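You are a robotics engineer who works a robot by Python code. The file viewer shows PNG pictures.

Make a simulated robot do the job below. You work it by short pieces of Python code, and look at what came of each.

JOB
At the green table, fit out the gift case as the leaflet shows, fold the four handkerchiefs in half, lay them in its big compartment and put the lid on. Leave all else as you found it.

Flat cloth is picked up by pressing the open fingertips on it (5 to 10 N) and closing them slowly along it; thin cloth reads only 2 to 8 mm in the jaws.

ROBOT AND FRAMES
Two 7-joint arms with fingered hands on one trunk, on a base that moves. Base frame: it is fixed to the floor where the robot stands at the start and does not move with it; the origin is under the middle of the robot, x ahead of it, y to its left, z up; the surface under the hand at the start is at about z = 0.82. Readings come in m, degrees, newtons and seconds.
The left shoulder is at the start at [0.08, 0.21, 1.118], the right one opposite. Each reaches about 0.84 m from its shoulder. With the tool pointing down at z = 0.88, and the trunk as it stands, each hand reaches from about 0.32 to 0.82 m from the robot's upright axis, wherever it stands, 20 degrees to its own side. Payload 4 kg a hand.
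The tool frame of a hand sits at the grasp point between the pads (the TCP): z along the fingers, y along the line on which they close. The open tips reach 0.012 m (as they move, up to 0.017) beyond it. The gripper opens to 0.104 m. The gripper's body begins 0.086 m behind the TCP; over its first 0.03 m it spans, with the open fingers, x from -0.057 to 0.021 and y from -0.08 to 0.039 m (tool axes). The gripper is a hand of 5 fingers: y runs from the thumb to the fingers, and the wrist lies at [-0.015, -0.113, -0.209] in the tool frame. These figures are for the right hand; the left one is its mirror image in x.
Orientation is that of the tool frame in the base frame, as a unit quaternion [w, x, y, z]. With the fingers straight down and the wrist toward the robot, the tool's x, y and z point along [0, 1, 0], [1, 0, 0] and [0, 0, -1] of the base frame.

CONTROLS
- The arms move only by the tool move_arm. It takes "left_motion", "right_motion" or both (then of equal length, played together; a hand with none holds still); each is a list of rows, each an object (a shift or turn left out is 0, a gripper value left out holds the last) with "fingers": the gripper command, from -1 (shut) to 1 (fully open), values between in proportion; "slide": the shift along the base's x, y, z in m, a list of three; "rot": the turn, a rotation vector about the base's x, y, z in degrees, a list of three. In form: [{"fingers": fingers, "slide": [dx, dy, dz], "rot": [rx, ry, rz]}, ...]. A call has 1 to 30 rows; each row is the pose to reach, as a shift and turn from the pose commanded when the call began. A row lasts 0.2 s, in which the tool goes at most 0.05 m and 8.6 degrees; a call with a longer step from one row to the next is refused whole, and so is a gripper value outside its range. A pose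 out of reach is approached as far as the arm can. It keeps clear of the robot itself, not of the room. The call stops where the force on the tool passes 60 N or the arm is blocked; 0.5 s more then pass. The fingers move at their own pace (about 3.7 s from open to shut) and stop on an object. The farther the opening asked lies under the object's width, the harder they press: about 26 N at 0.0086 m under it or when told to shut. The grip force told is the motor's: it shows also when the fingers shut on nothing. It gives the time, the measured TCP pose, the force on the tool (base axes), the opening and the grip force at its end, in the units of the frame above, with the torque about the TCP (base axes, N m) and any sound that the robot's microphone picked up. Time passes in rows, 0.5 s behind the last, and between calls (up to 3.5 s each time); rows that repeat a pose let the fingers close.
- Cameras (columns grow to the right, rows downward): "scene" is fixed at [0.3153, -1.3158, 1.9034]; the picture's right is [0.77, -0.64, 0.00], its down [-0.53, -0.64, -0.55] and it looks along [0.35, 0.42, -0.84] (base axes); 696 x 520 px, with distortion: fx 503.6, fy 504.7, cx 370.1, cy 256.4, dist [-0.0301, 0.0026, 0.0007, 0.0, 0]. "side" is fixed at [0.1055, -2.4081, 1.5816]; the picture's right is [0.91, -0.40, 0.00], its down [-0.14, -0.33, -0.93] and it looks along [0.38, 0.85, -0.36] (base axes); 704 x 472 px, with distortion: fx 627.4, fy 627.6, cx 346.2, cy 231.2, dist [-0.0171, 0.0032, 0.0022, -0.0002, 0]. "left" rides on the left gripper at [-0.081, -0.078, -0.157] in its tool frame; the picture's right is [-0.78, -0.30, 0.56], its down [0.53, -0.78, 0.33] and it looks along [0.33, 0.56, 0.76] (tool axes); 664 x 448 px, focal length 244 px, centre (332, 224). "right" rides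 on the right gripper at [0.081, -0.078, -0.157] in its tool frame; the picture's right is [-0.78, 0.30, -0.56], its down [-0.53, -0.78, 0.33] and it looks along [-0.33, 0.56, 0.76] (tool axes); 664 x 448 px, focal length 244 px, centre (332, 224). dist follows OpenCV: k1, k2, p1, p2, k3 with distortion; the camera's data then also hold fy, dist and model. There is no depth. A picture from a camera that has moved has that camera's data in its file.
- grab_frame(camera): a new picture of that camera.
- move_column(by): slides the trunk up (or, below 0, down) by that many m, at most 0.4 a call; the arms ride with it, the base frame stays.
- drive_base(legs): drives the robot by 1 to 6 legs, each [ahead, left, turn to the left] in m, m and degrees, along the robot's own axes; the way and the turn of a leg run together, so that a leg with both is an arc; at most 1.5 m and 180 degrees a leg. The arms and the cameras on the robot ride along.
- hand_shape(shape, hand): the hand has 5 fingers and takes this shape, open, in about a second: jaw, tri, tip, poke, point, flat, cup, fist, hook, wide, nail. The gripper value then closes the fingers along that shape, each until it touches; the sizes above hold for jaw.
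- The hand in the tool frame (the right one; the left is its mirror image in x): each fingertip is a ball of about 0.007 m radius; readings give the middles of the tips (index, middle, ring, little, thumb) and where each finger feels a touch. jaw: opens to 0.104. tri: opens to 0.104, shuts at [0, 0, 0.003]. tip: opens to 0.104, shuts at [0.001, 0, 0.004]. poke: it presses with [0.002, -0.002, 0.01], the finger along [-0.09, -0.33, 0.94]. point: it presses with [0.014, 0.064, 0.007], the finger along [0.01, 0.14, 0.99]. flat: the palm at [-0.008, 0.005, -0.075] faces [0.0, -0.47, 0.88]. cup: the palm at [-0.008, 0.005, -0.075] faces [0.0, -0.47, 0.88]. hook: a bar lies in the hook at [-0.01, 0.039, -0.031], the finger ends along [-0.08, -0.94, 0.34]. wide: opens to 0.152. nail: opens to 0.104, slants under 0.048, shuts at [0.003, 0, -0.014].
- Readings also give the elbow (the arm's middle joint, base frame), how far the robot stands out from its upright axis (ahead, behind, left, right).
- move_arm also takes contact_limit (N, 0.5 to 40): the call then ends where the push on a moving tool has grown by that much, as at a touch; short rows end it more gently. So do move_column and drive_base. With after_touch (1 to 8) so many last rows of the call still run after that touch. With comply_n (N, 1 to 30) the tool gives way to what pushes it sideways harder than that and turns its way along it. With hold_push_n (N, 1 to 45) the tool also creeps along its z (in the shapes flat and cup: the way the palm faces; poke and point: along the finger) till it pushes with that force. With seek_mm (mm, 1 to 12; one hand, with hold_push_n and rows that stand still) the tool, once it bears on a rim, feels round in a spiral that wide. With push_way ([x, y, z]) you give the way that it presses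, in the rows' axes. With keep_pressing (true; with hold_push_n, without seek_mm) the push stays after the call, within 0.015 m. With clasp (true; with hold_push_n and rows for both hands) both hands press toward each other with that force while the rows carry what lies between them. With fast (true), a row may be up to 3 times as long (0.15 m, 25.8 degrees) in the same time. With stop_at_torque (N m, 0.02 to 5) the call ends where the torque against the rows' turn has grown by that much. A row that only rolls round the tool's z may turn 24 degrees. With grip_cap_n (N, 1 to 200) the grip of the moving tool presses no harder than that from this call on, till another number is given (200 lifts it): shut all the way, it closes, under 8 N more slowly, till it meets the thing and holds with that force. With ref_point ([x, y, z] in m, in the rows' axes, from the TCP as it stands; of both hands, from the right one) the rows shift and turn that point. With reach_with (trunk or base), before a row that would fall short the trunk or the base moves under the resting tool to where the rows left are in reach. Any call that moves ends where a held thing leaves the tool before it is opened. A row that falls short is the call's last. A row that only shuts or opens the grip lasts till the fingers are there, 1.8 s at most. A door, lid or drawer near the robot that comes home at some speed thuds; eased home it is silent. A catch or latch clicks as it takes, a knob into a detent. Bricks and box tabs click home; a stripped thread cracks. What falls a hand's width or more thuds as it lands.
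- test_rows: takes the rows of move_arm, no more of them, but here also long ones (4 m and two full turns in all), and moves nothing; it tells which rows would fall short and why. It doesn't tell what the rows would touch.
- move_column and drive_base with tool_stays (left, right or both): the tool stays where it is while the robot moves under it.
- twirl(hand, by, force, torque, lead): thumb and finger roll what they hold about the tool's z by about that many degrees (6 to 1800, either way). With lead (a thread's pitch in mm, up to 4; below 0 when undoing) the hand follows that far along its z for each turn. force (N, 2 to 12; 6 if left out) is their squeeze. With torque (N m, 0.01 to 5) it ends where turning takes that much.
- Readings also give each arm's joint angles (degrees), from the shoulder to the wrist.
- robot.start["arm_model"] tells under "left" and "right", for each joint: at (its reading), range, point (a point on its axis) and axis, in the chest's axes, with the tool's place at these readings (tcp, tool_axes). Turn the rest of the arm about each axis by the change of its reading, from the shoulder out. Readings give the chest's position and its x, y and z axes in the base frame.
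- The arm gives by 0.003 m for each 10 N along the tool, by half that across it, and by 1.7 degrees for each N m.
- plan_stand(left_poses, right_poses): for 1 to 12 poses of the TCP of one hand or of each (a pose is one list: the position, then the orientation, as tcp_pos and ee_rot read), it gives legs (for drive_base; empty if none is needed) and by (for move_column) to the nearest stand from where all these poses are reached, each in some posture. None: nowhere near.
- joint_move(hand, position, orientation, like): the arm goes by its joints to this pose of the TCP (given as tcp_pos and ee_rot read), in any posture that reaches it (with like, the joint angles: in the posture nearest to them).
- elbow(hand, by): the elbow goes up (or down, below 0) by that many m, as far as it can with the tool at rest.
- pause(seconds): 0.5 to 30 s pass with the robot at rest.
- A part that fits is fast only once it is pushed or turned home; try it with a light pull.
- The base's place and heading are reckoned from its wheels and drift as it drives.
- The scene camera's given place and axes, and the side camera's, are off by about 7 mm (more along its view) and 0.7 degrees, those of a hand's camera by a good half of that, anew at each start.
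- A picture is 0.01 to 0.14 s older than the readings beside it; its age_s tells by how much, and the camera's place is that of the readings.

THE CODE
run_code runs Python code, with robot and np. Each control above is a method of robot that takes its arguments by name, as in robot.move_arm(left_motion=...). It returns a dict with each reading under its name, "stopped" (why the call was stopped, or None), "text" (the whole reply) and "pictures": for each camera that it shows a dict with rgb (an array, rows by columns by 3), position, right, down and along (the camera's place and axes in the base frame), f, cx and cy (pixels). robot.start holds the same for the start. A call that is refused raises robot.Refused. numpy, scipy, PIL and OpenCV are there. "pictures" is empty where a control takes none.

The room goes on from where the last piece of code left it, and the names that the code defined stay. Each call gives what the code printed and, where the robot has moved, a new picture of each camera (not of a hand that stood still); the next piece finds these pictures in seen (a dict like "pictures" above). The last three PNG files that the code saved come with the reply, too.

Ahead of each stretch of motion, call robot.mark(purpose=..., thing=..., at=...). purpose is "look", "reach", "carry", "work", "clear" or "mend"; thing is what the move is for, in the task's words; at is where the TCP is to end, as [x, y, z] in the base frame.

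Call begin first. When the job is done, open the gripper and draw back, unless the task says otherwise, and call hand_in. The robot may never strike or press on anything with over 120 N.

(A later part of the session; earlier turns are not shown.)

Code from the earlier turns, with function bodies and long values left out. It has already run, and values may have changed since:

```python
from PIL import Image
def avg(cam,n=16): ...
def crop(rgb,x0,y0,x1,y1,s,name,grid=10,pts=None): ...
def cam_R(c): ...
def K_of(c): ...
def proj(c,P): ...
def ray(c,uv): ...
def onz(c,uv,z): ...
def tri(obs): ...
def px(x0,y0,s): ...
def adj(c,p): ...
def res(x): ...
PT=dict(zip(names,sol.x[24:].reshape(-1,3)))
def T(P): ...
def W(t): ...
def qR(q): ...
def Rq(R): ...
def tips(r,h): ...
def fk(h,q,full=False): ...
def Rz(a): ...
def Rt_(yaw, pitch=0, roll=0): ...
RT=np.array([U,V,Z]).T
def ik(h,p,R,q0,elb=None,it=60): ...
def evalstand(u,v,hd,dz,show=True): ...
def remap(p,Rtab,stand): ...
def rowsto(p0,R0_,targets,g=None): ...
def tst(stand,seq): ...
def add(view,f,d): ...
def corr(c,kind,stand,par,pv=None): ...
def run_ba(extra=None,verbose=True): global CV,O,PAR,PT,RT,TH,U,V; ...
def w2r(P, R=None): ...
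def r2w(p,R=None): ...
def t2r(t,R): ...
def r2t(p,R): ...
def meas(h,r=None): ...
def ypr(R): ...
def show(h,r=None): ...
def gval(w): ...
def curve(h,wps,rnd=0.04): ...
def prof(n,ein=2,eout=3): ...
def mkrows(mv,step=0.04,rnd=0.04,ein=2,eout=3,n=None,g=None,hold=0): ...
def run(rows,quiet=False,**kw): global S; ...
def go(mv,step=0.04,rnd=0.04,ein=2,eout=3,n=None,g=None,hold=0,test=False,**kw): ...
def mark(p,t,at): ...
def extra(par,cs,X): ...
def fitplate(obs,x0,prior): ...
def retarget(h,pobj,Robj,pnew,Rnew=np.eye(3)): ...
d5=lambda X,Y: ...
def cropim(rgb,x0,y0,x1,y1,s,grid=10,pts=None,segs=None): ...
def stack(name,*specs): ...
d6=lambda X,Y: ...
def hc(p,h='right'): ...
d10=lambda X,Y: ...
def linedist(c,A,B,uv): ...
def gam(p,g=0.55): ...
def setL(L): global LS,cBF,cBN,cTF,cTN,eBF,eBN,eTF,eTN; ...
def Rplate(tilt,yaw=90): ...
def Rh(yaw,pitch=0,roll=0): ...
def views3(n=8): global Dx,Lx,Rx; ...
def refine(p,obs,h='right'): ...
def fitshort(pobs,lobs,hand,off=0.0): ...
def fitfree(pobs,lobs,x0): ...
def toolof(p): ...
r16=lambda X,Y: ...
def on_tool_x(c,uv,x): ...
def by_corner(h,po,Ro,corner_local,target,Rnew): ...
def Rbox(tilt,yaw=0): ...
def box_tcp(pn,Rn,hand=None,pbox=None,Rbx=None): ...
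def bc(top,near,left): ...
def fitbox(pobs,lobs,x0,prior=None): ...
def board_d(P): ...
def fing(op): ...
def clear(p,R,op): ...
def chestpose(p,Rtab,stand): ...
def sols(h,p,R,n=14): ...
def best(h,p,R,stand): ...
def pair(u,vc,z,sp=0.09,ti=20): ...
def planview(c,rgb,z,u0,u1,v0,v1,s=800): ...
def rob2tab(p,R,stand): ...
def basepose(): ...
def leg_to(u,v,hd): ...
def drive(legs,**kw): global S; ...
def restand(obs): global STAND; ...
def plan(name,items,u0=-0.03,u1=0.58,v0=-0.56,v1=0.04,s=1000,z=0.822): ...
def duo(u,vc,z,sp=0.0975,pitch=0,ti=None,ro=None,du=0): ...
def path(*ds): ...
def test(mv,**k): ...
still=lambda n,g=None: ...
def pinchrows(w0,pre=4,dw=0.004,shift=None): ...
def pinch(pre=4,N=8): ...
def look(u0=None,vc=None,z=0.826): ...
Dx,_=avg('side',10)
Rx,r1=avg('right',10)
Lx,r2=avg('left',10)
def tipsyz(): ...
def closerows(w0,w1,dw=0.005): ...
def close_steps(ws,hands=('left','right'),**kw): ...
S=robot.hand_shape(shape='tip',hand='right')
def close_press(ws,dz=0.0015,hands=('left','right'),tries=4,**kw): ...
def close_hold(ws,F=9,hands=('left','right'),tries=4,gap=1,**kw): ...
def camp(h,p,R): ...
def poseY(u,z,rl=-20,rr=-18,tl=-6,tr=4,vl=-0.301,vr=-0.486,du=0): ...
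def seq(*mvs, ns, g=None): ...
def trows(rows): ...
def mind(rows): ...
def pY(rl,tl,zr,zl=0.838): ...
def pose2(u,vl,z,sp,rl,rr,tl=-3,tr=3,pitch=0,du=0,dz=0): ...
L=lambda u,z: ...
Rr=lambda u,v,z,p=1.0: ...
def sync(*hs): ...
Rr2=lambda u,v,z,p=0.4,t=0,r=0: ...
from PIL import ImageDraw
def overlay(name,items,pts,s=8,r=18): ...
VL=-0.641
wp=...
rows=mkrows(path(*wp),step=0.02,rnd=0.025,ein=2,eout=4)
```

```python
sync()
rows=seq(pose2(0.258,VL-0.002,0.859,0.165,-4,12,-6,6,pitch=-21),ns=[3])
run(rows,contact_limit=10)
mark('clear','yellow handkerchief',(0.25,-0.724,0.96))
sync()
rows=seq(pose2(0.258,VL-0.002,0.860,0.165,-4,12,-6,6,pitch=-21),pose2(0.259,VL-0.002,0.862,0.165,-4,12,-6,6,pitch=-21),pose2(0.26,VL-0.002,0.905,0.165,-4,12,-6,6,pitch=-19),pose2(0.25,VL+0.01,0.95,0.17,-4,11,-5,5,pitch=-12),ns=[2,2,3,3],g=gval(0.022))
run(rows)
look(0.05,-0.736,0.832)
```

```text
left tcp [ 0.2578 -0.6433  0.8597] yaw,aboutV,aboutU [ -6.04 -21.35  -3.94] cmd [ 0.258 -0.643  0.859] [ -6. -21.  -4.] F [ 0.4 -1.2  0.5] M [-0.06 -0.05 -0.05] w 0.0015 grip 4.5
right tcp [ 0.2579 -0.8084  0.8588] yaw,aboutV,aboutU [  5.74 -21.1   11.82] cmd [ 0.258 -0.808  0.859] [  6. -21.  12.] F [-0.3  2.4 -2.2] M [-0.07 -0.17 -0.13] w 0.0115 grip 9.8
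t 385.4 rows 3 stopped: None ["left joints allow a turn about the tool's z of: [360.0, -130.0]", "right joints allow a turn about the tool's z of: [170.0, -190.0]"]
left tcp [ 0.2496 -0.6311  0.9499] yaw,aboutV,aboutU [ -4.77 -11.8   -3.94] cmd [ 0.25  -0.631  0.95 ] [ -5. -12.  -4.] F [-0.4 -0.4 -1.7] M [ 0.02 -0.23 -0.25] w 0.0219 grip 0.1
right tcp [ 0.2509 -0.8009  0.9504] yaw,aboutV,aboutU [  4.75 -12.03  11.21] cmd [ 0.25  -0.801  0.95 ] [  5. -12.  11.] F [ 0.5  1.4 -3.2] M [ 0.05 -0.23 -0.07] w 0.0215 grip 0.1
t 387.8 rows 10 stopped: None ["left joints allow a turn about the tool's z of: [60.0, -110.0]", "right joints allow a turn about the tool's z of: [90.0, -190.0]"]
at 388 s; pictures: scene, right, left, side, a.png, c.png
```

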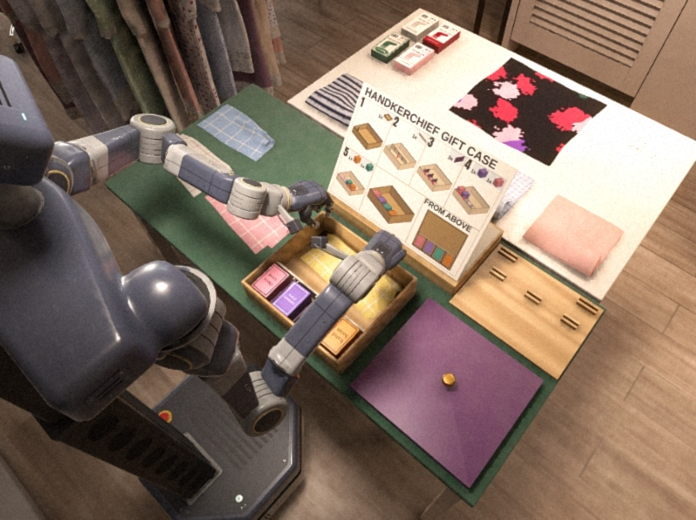

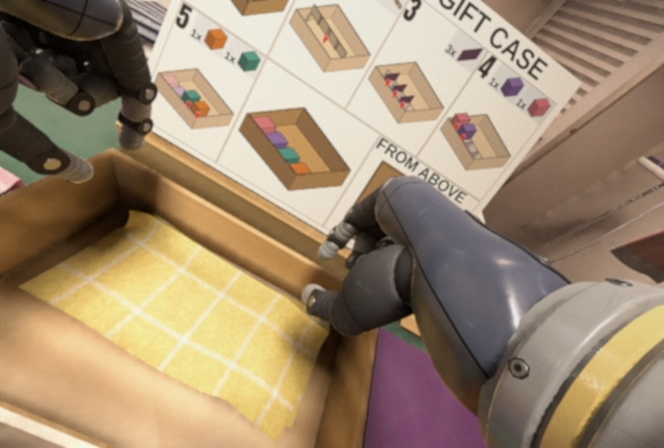

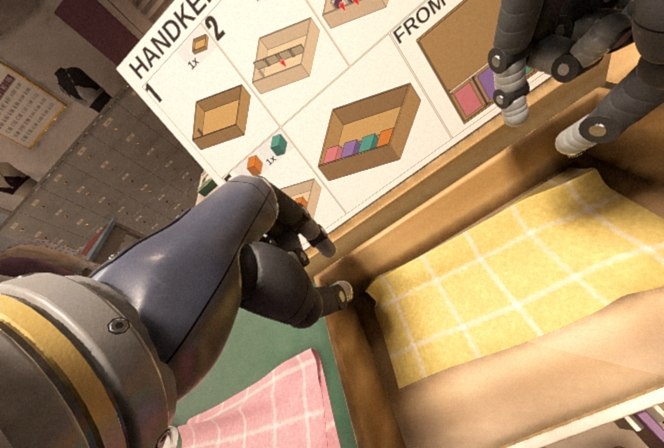

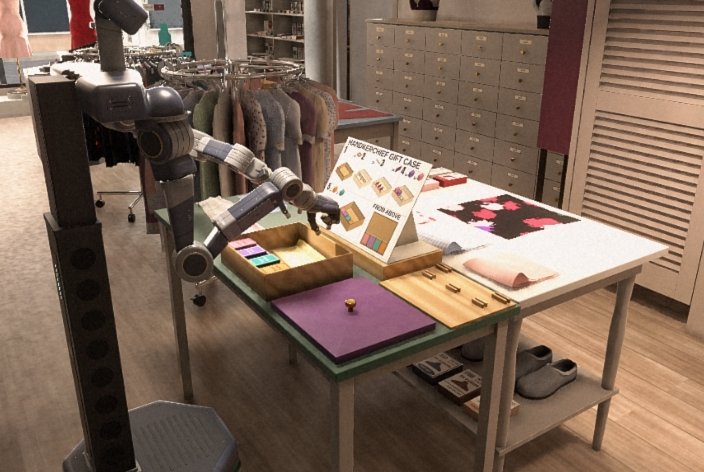

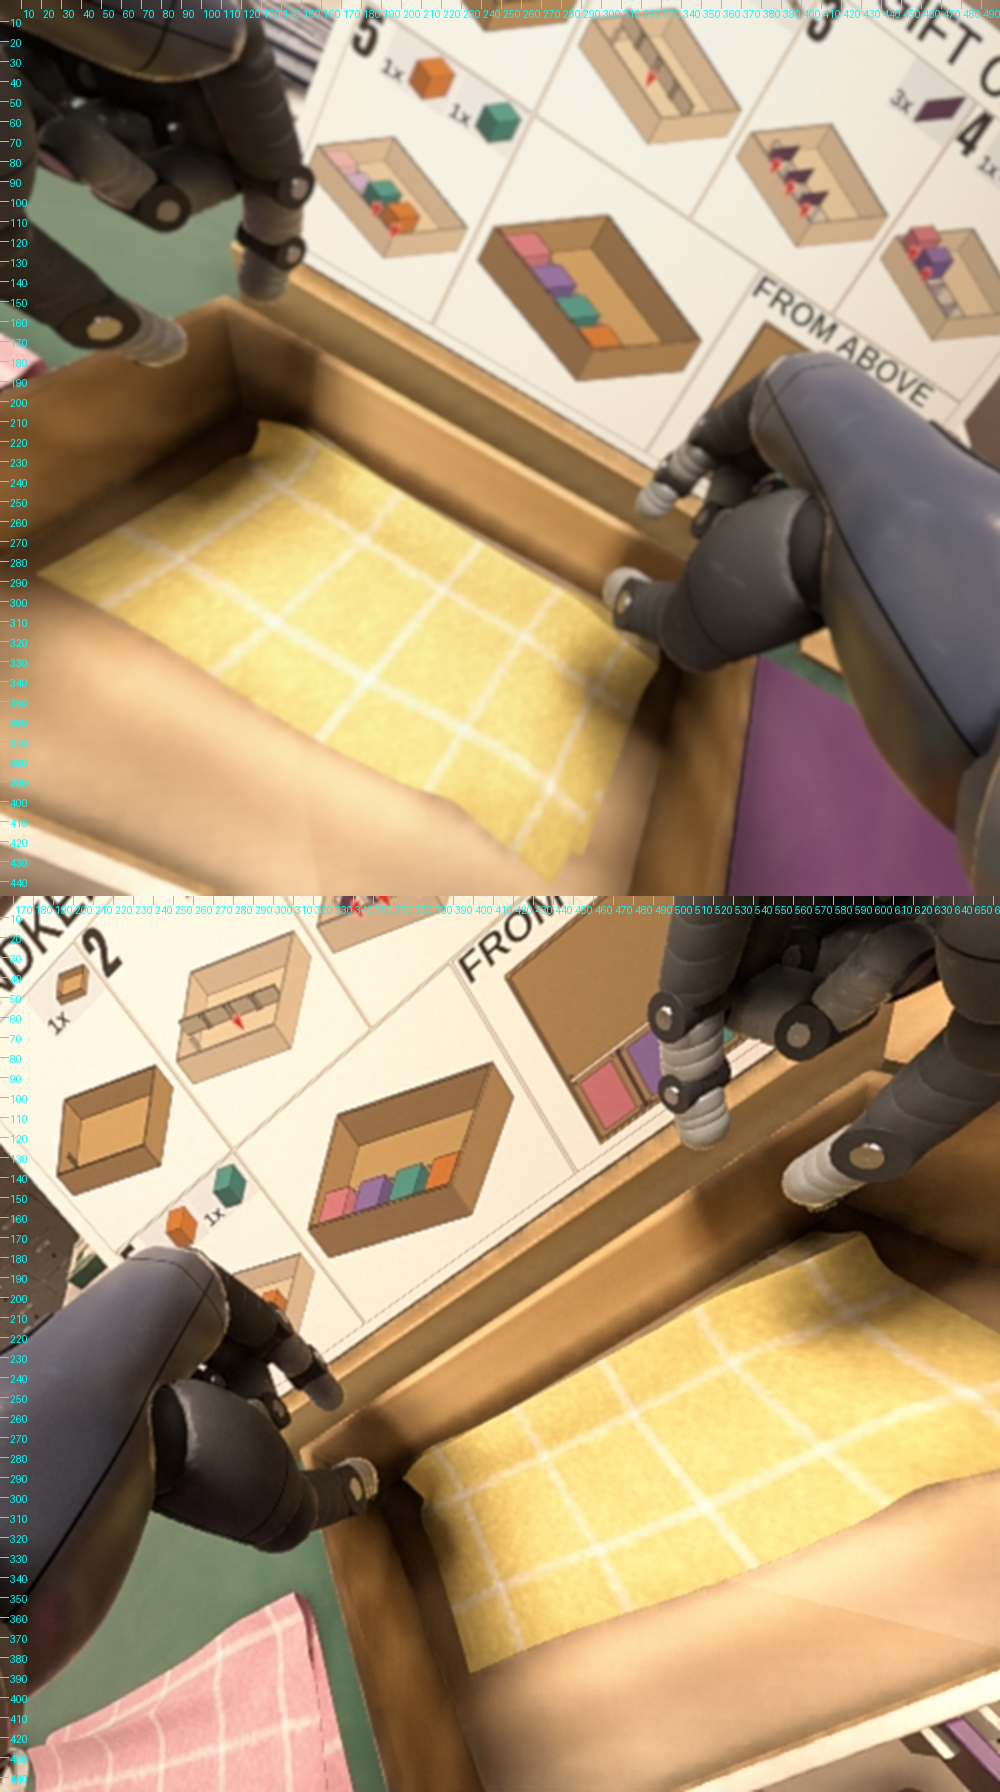

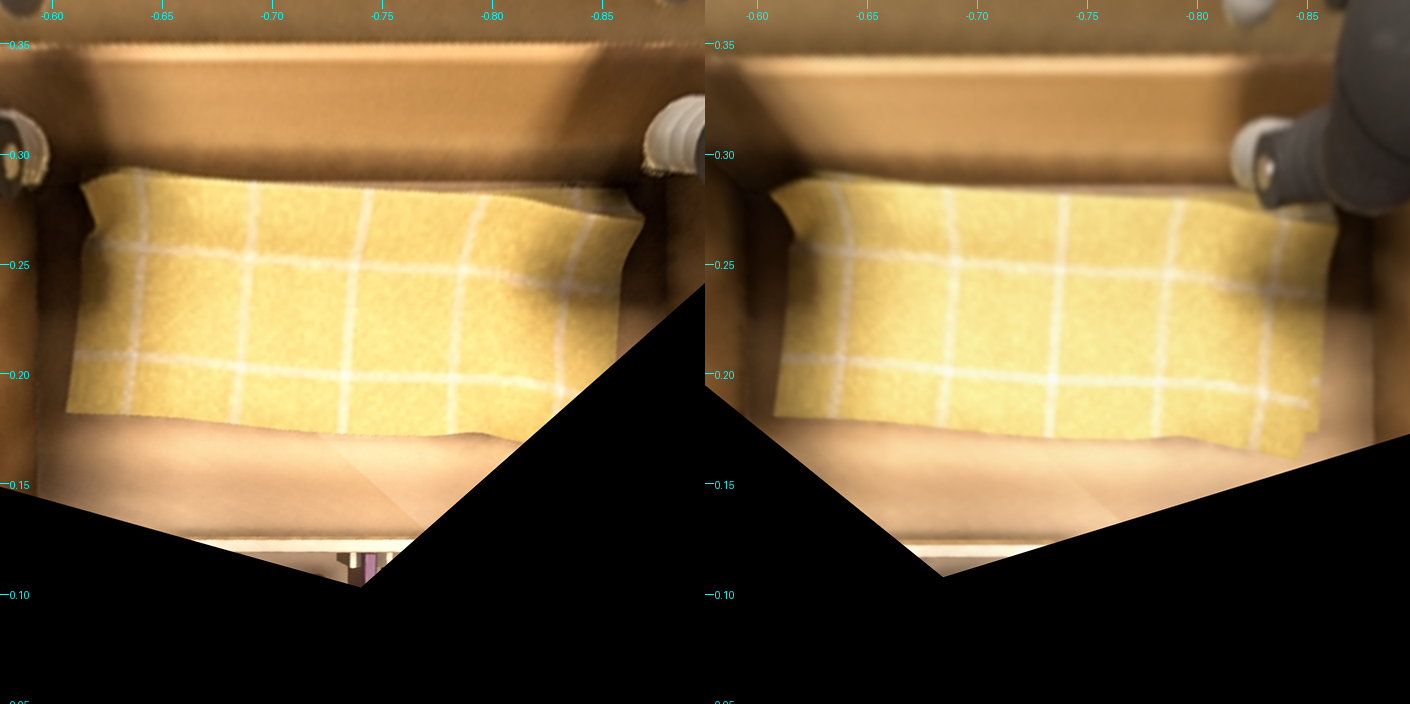

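```python
Sx,_=avg('scene',8)
stack('b.png',(Lx,170,335,350,448,6),(Dx,185,180,295,245,10))
stack('a.png',(Sx,140,90,310,265,6))
```

```text
at 388 s; pictures: b.png, a.png
```

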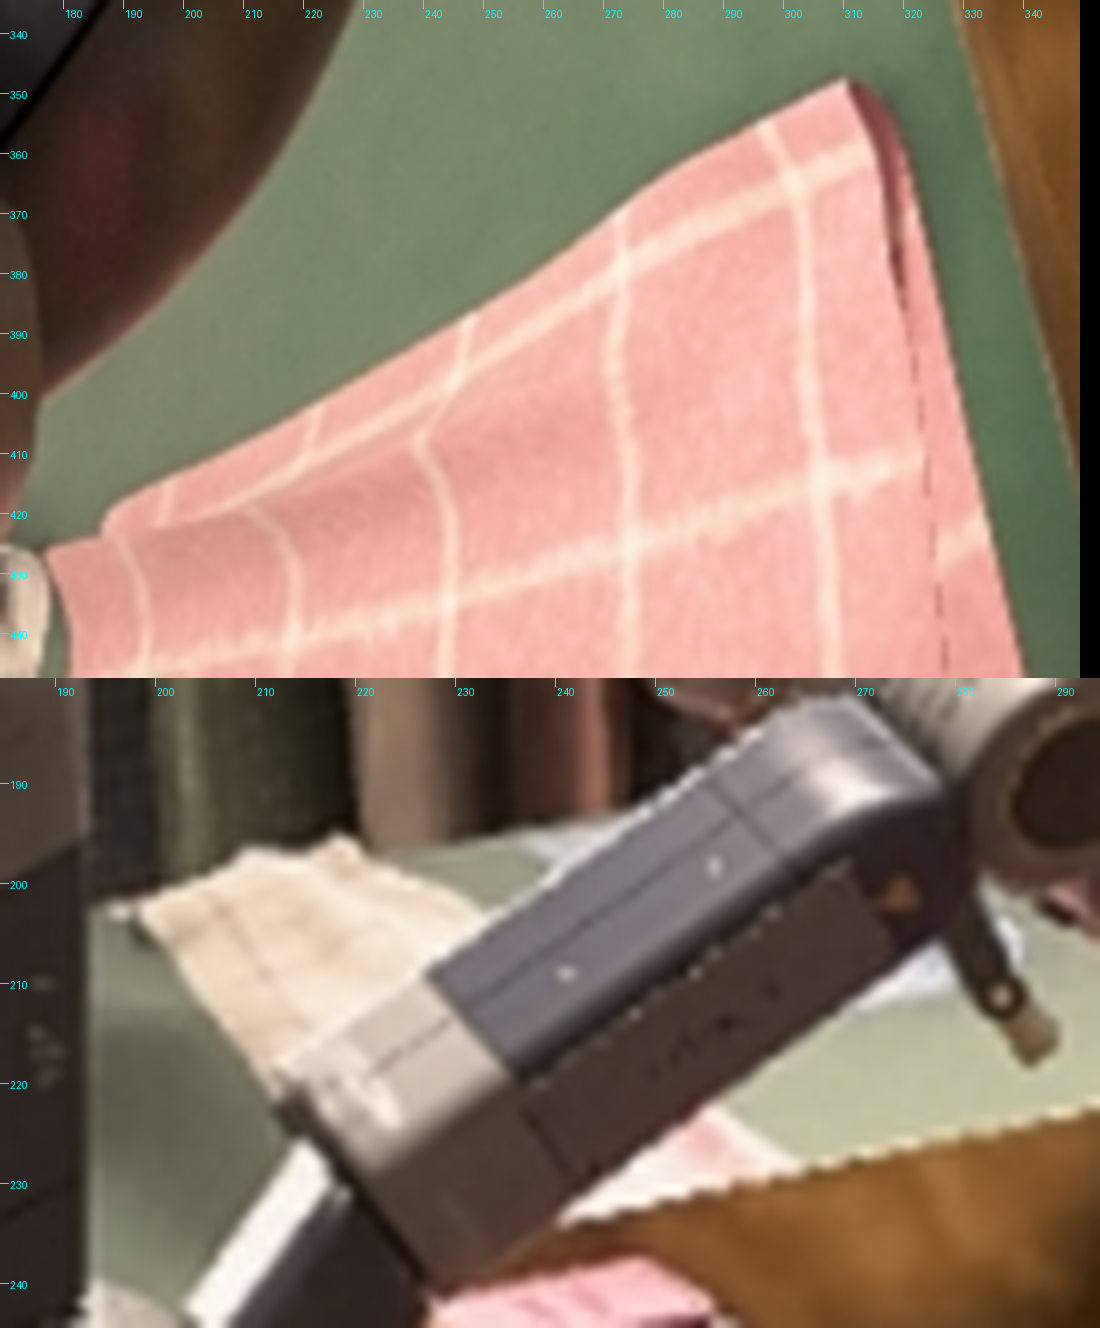

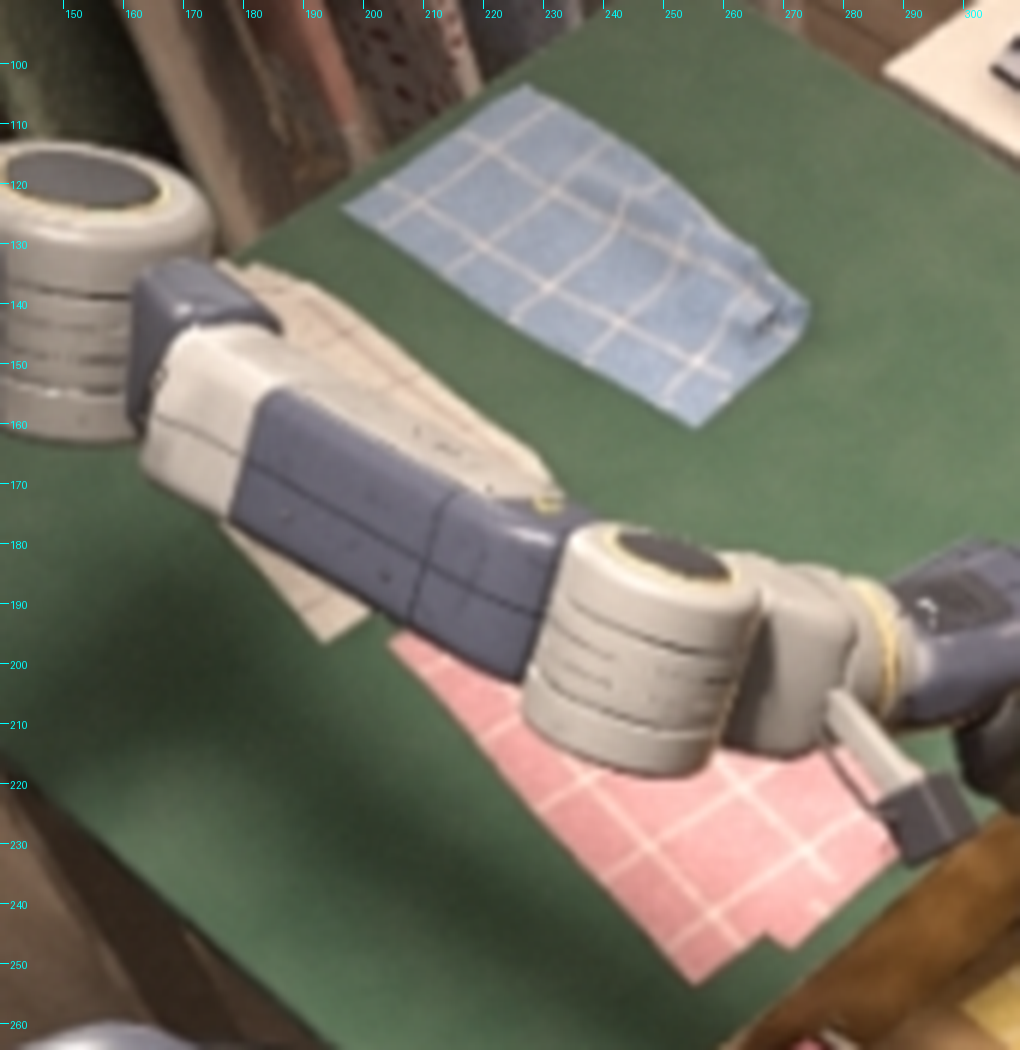

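```python
mark('reach','pink handkerchief',(0.243,-0.40,0.845))
sync()
mv=path(pose2(0.245,-0.42,0.955,0.19,-4,6,-4,4,pitch=-5),pose2(0.24,-0.315,0.935,0.197,-3.5,3.5,-3,3),pose2(0.24,-0.302,0.872,0.197,-3.5,3.5,-3,3))
rows=mkrows(mv,step=0.042,g=(1,gval(0.04)))
print(mind(rows))
if trows(rows): run(rows)
print(T(r2w(S['left_elbow'])),T(r2w(S['right_elbow'])))
look(0.05,-0.40,0.826)
```

```text
[0.07  0.069 0.068 0.066 0.065 0.064 0.062 0.06  0.061 0.062 0.063 0.063]
['every row is in reach']
left tcp [ 0.241  -0.3021  0.8723] yaw,aboutV,aboutU [-3.17 -0.21 -3.82] cmd [ 0.24  -0.302  0.872] [-3.   0.  -3.5] F [ 0.1  1.2 -1.3] M [-0.09 -0.07 -0.18] w 0.0379 grip 0.0
right tcp [ 0.24   -0.4985  0.872 ] yaw,aboutV,aboutU [ 3.09 -0.13  3.49] cmd [ 0.24  -0.499  0.872] [3.  0.  3.5] F [-0.4 -0.4 -2.6] M [ 0.19 -0.19  0.  ] w 0.0384 grip 0.0
t 391.4 rows 12 stopped: None ["left joints allow a turn about the tool's z of: [20.0, -150.0]", "right joints allow a turn about the tool's z of: [100.0, -150.0]"]
[-0.1106 -0.0952  1.15  ] [-0.0049 -0.7954  1.009 ]
at 391 s; pictures: scene, right, left, side, a.png, c.png
```

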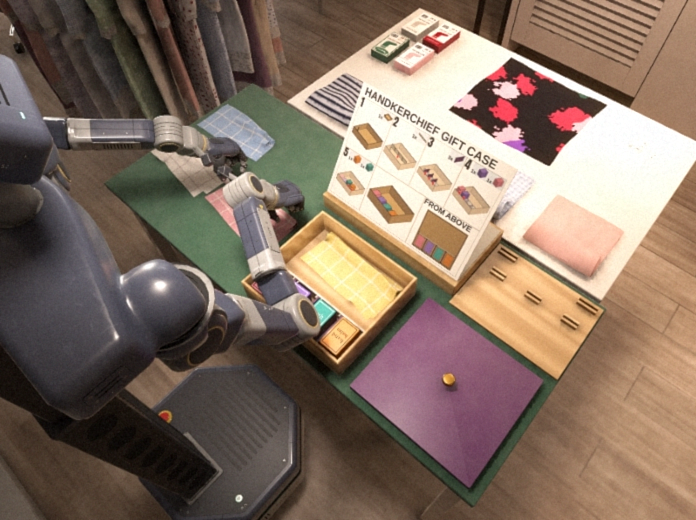

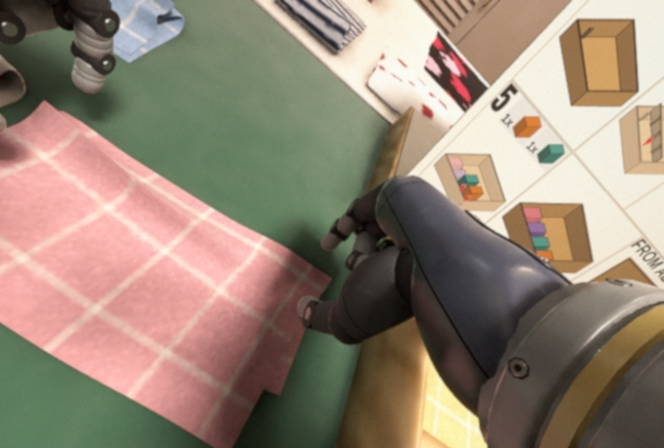

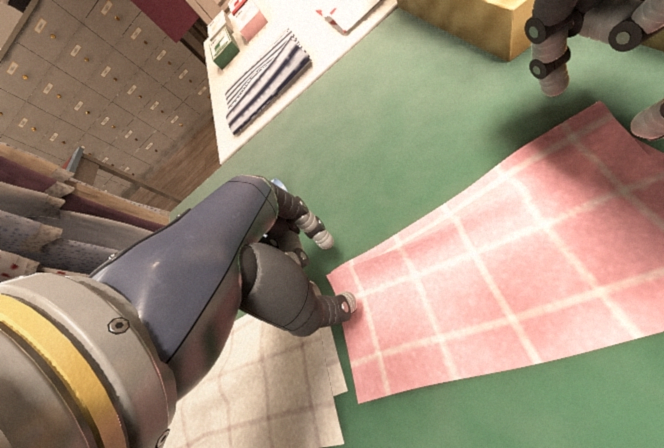

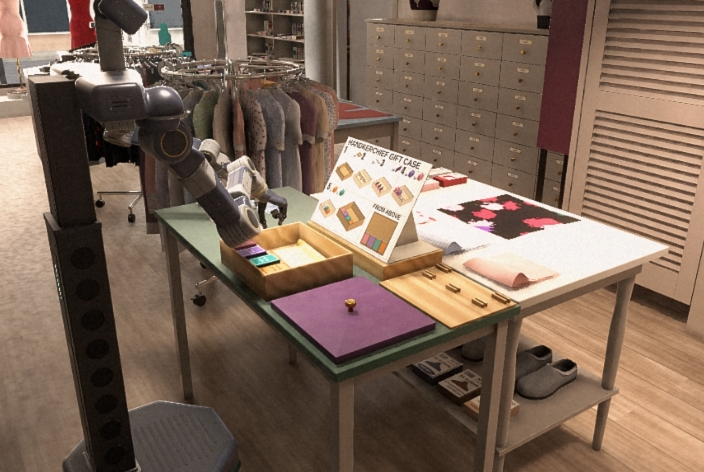

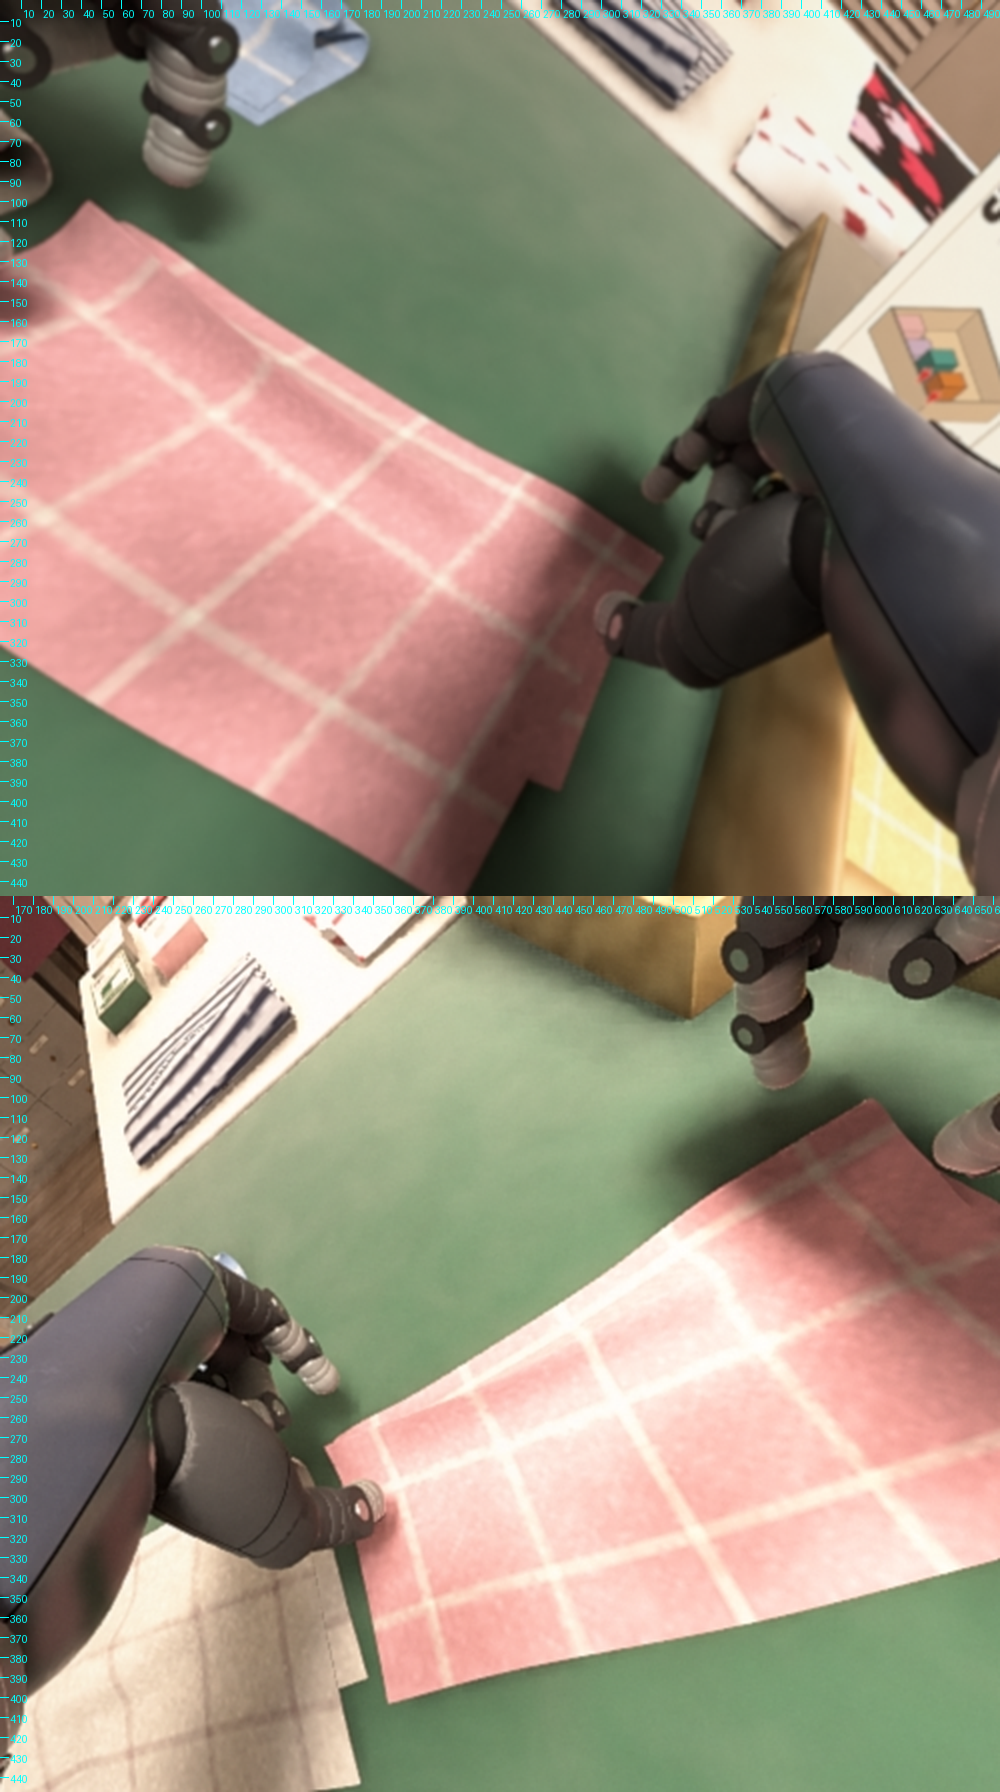

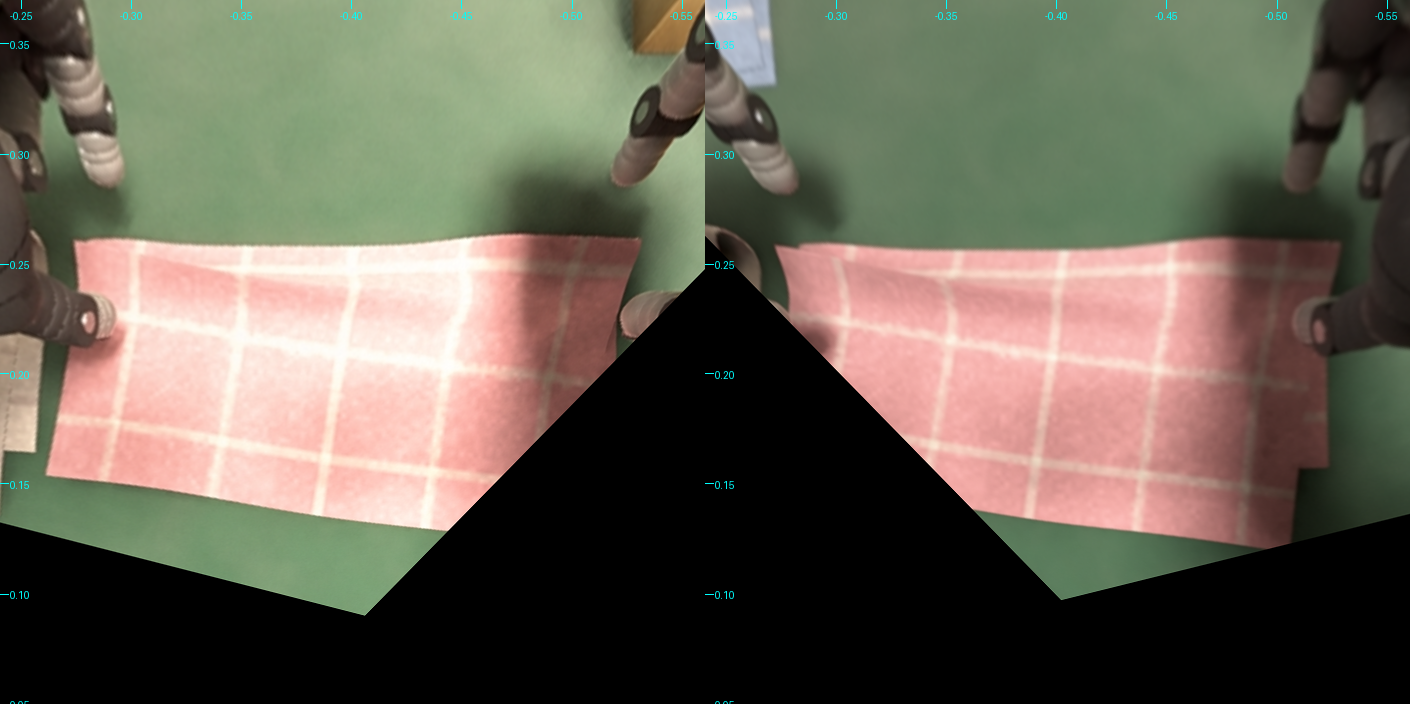

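```python
mark('reach','pink handkerchief',(0.248,-0.497,0.836))
sync()
def P2(l,r): 
    d={}
    if l is not None: d['left']=(np.array(l[:3]),Rh(*(l[3:] or(-3,0,-3.5))))
    if r is not None: d['right']=(np.array(r[:3]),Rh(*(r[3:] or(3,0,3.5))))
    return d
rows=seq(P2((0.252,-0.301,0.866),(0.248,-0.4975,0.86)),P2((0.252,-0.301,0.858),(0.248,-0.4975,0.843)),ns=[2,2])
run(rows)
print(T(r2w(S['right_elbow'])))
rows=seq(P2(None,(0.248,-0.4975,0.8345,3,-0.5,3.5)),P2(None,(0.248,-0.4975,0.8345,3,-0.5,3.5)),ns=[2,1])
run(rows); tipsyz()
look(0.10,-0.40,0.826)
```

```text
left tcp [ 0.2525 -0.3012  0.8571] yaw,aboutV,aboutU [-3.18  0.26 -3.48] cmd [ 0.252 -0.301  0.858] [-3.   0.  -3.5] F [ 0.1 -1.  -1. ] M [ 0.09 -0.07  0.01] w 0.0379 grip 0.1
right tcp [ 0.2477 -0.498   0.8419] yaw,aboutV,aboutU [3.17 0.12 3.44] cmd [ 0.248  -0.4975  0.843 ] [3.  0.  3.5] F [-0.8  0.3  0. ] M [ 0.08 -0.04  0.01] w 0.0384 grip 0.1
t 392.7 rows 4 stopped: None ["left joints allow a turn about the tool's z of: [20.0, -160.0]", "right joints allow a turn about the tool's z of: [90.0, -130.0]"]
[-0.0097 -0.7936  1.006 ]
right tcp [ 0.2475 -0.4983  0.8344] yaw,aboutV,aboutU [3.17 0.03 3.51] cmd [ 0.248  -0.4975  0.8345] [ 3.  -0.5  3.5] F [ 0.2  1.4 -0.8] M [0.   0.08 0.07] w 0.0384 grip 0.2
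t 393.4 rows 3 stopped: None ["right joints allow a turn about the tool's z of: [90.0, -130.0]"]
L [[-0.0002, 0.0277, 0.004], [0.0079, -0.0039, -0.0471], [0.0001, -0.0281, 0.0035]] R [[0.0011, 0.0273, 0.0038], [-0.0082, -0.003, -0.0467], [-0.0005, -0.0279, 0.0029]]
at 393 s; pictures: scene, right, left, side, a.png, c.png
```

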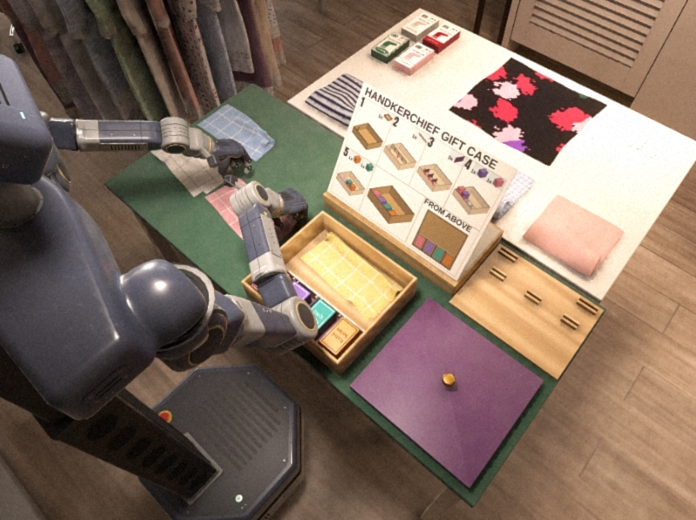

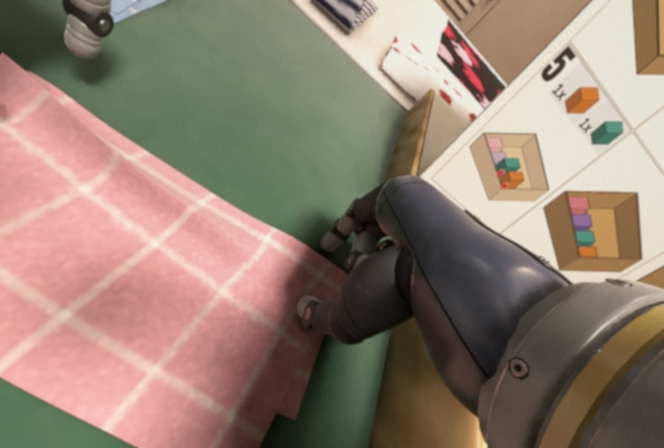

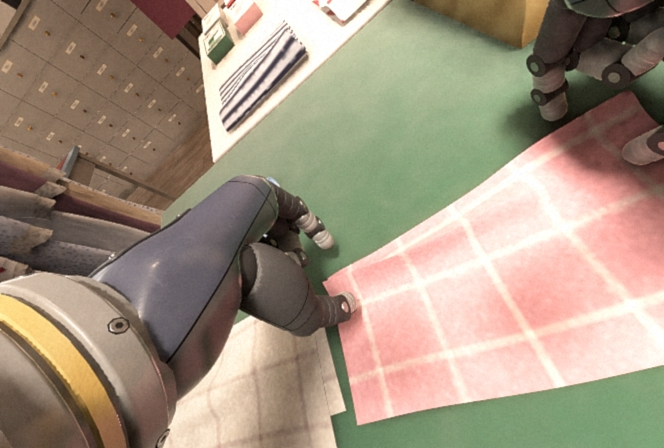

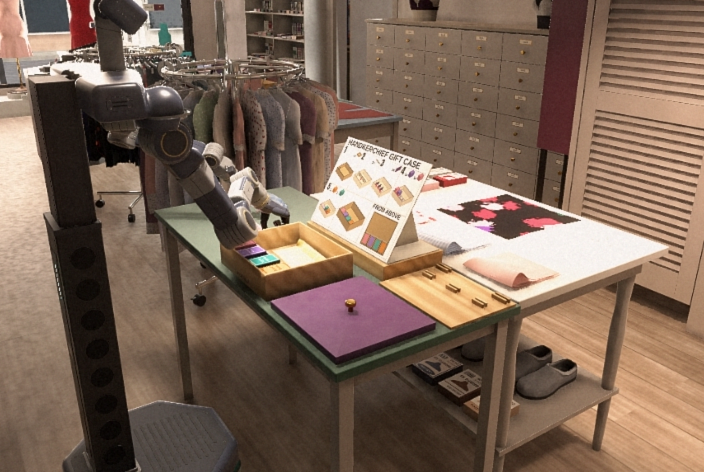

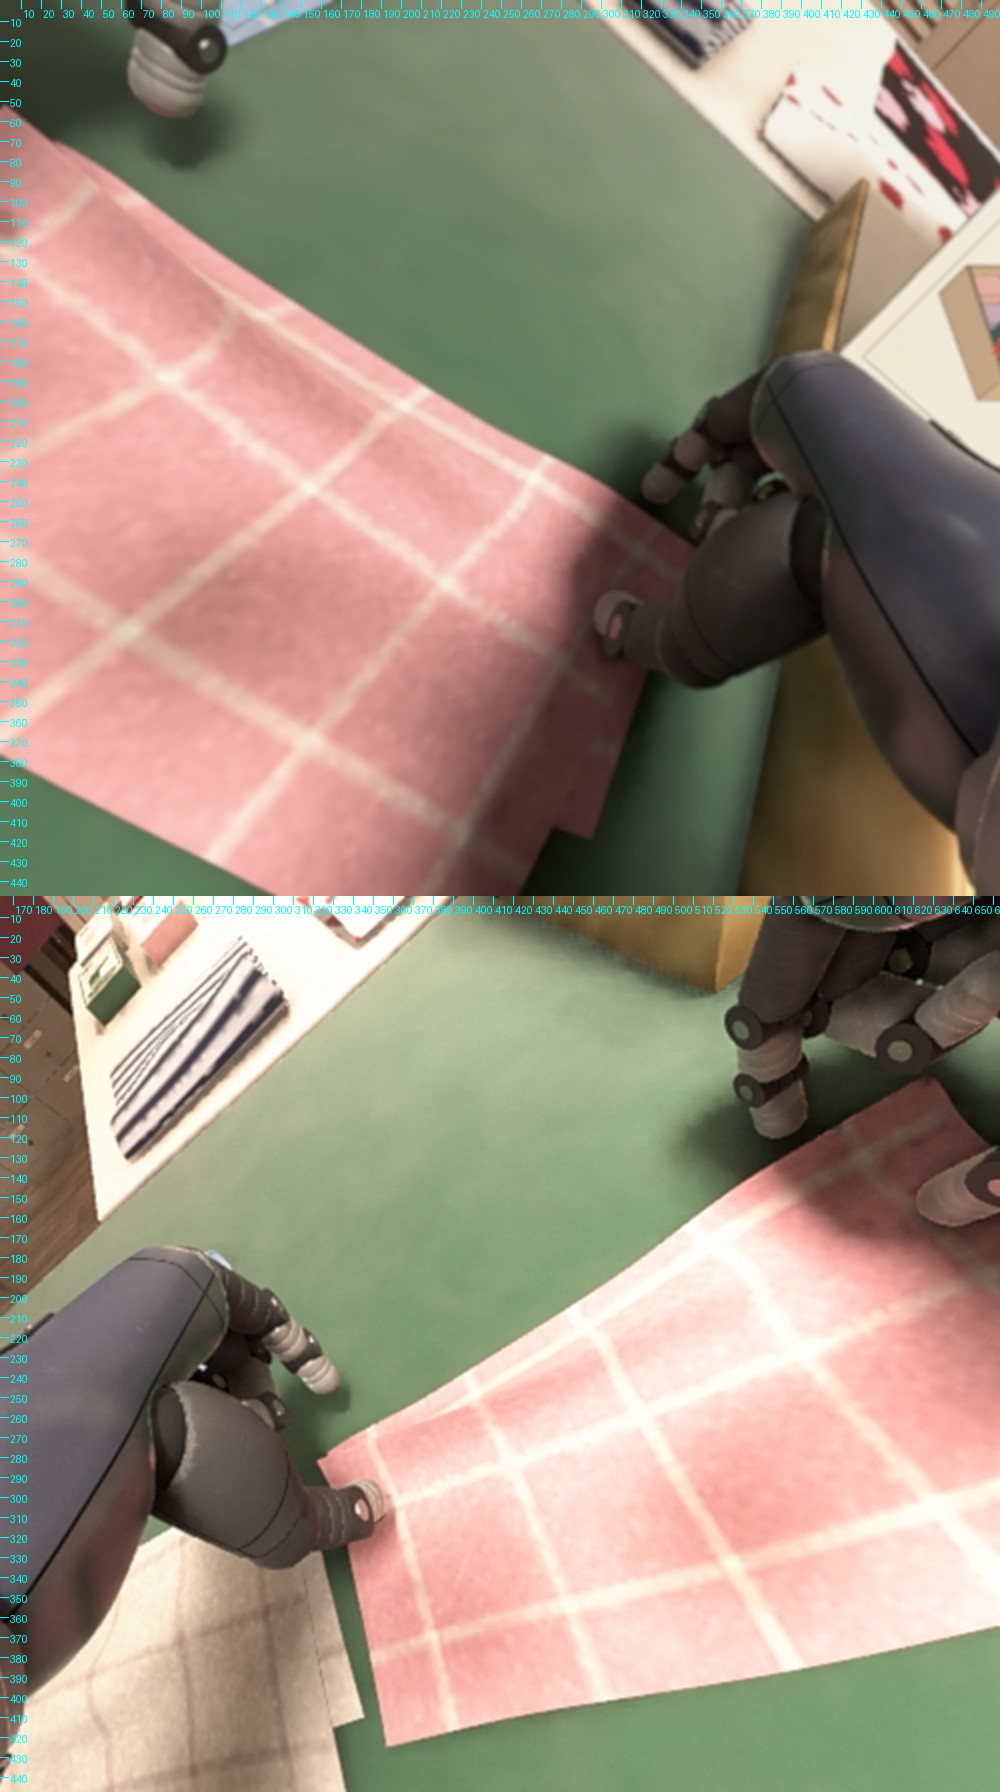

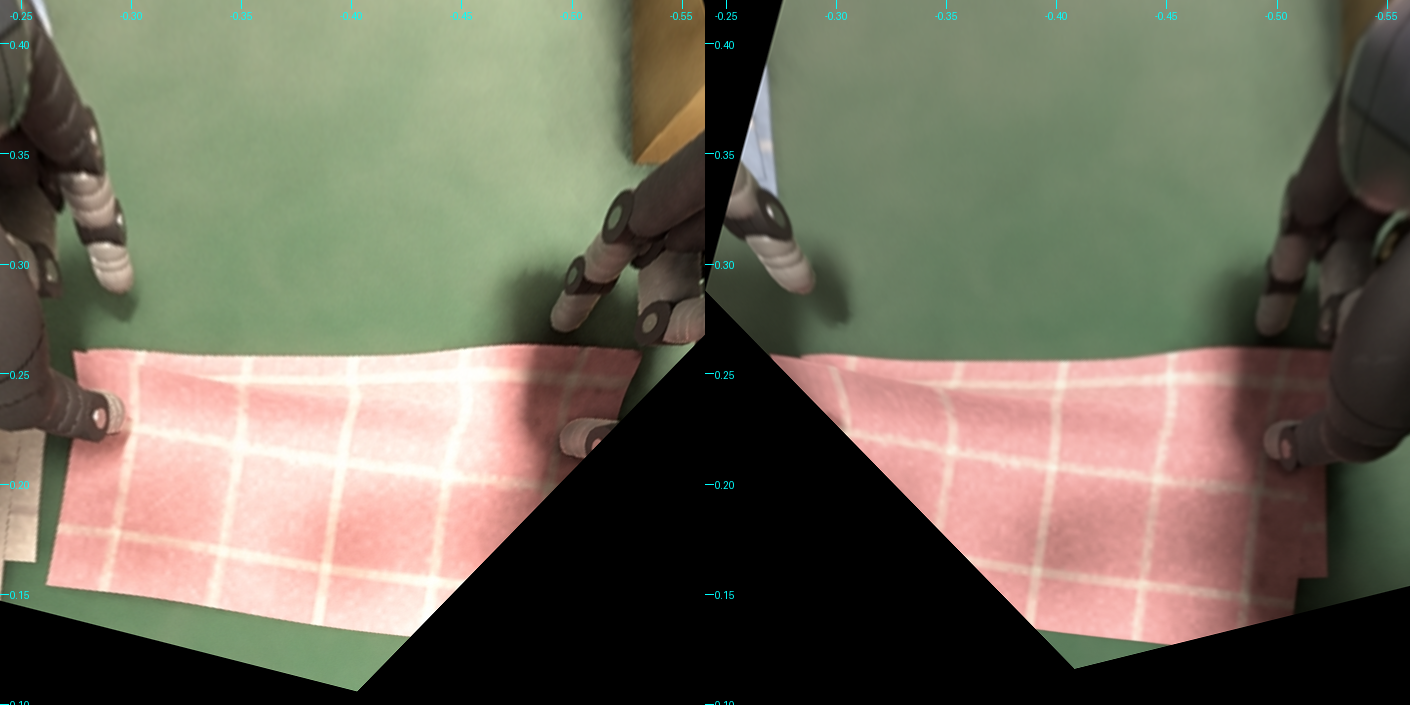

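```python
mark('work','pink handkerchief',(0.268,-0.498,0.833))
ds=[np.zeros(3)]*4+[np.array([0.02*k/5,-0.001*k/5,0]) for k in range(1,6)]
rows={'right_motion':[{'slide':list(map(float,RT@d))} for d in ds]}
r=run(rows,hold_push_n=3.5); tipsyz(); print(S.get('right_mean force'))
look(0.10,-0.40,0.826)
```

```text
right tcp [ 0.2666 -0.4978  0.833 ] yaw,aboutV,aboutU [ 3.17 -0.04  3.42] cmd [ 0.2666 -0.4978  0.833 ] [ 3.17 -0.04  3.42] F [-3.3 -0.1  3.4] M [-0.05  0.17  0.18] w 0.0389 grip 0.1
t 395.6 rows 9 stopped: None ["right joints allow a turn about the tool's z of: [80.0, -120.0]"]
L [[-0.0002, 0.0277, 0.004], [0.0079, -0.0039, -0.0471], [0.0001, -0.0281, 0.0035]] R [[0.0011, 0.0273, 0.0038], [-0.0082, -0.003, -0.0467], [0.0004, -0.029, 0.0033]]
None
at 396 s; pictures: scene, right, side, a.png, c.png
```

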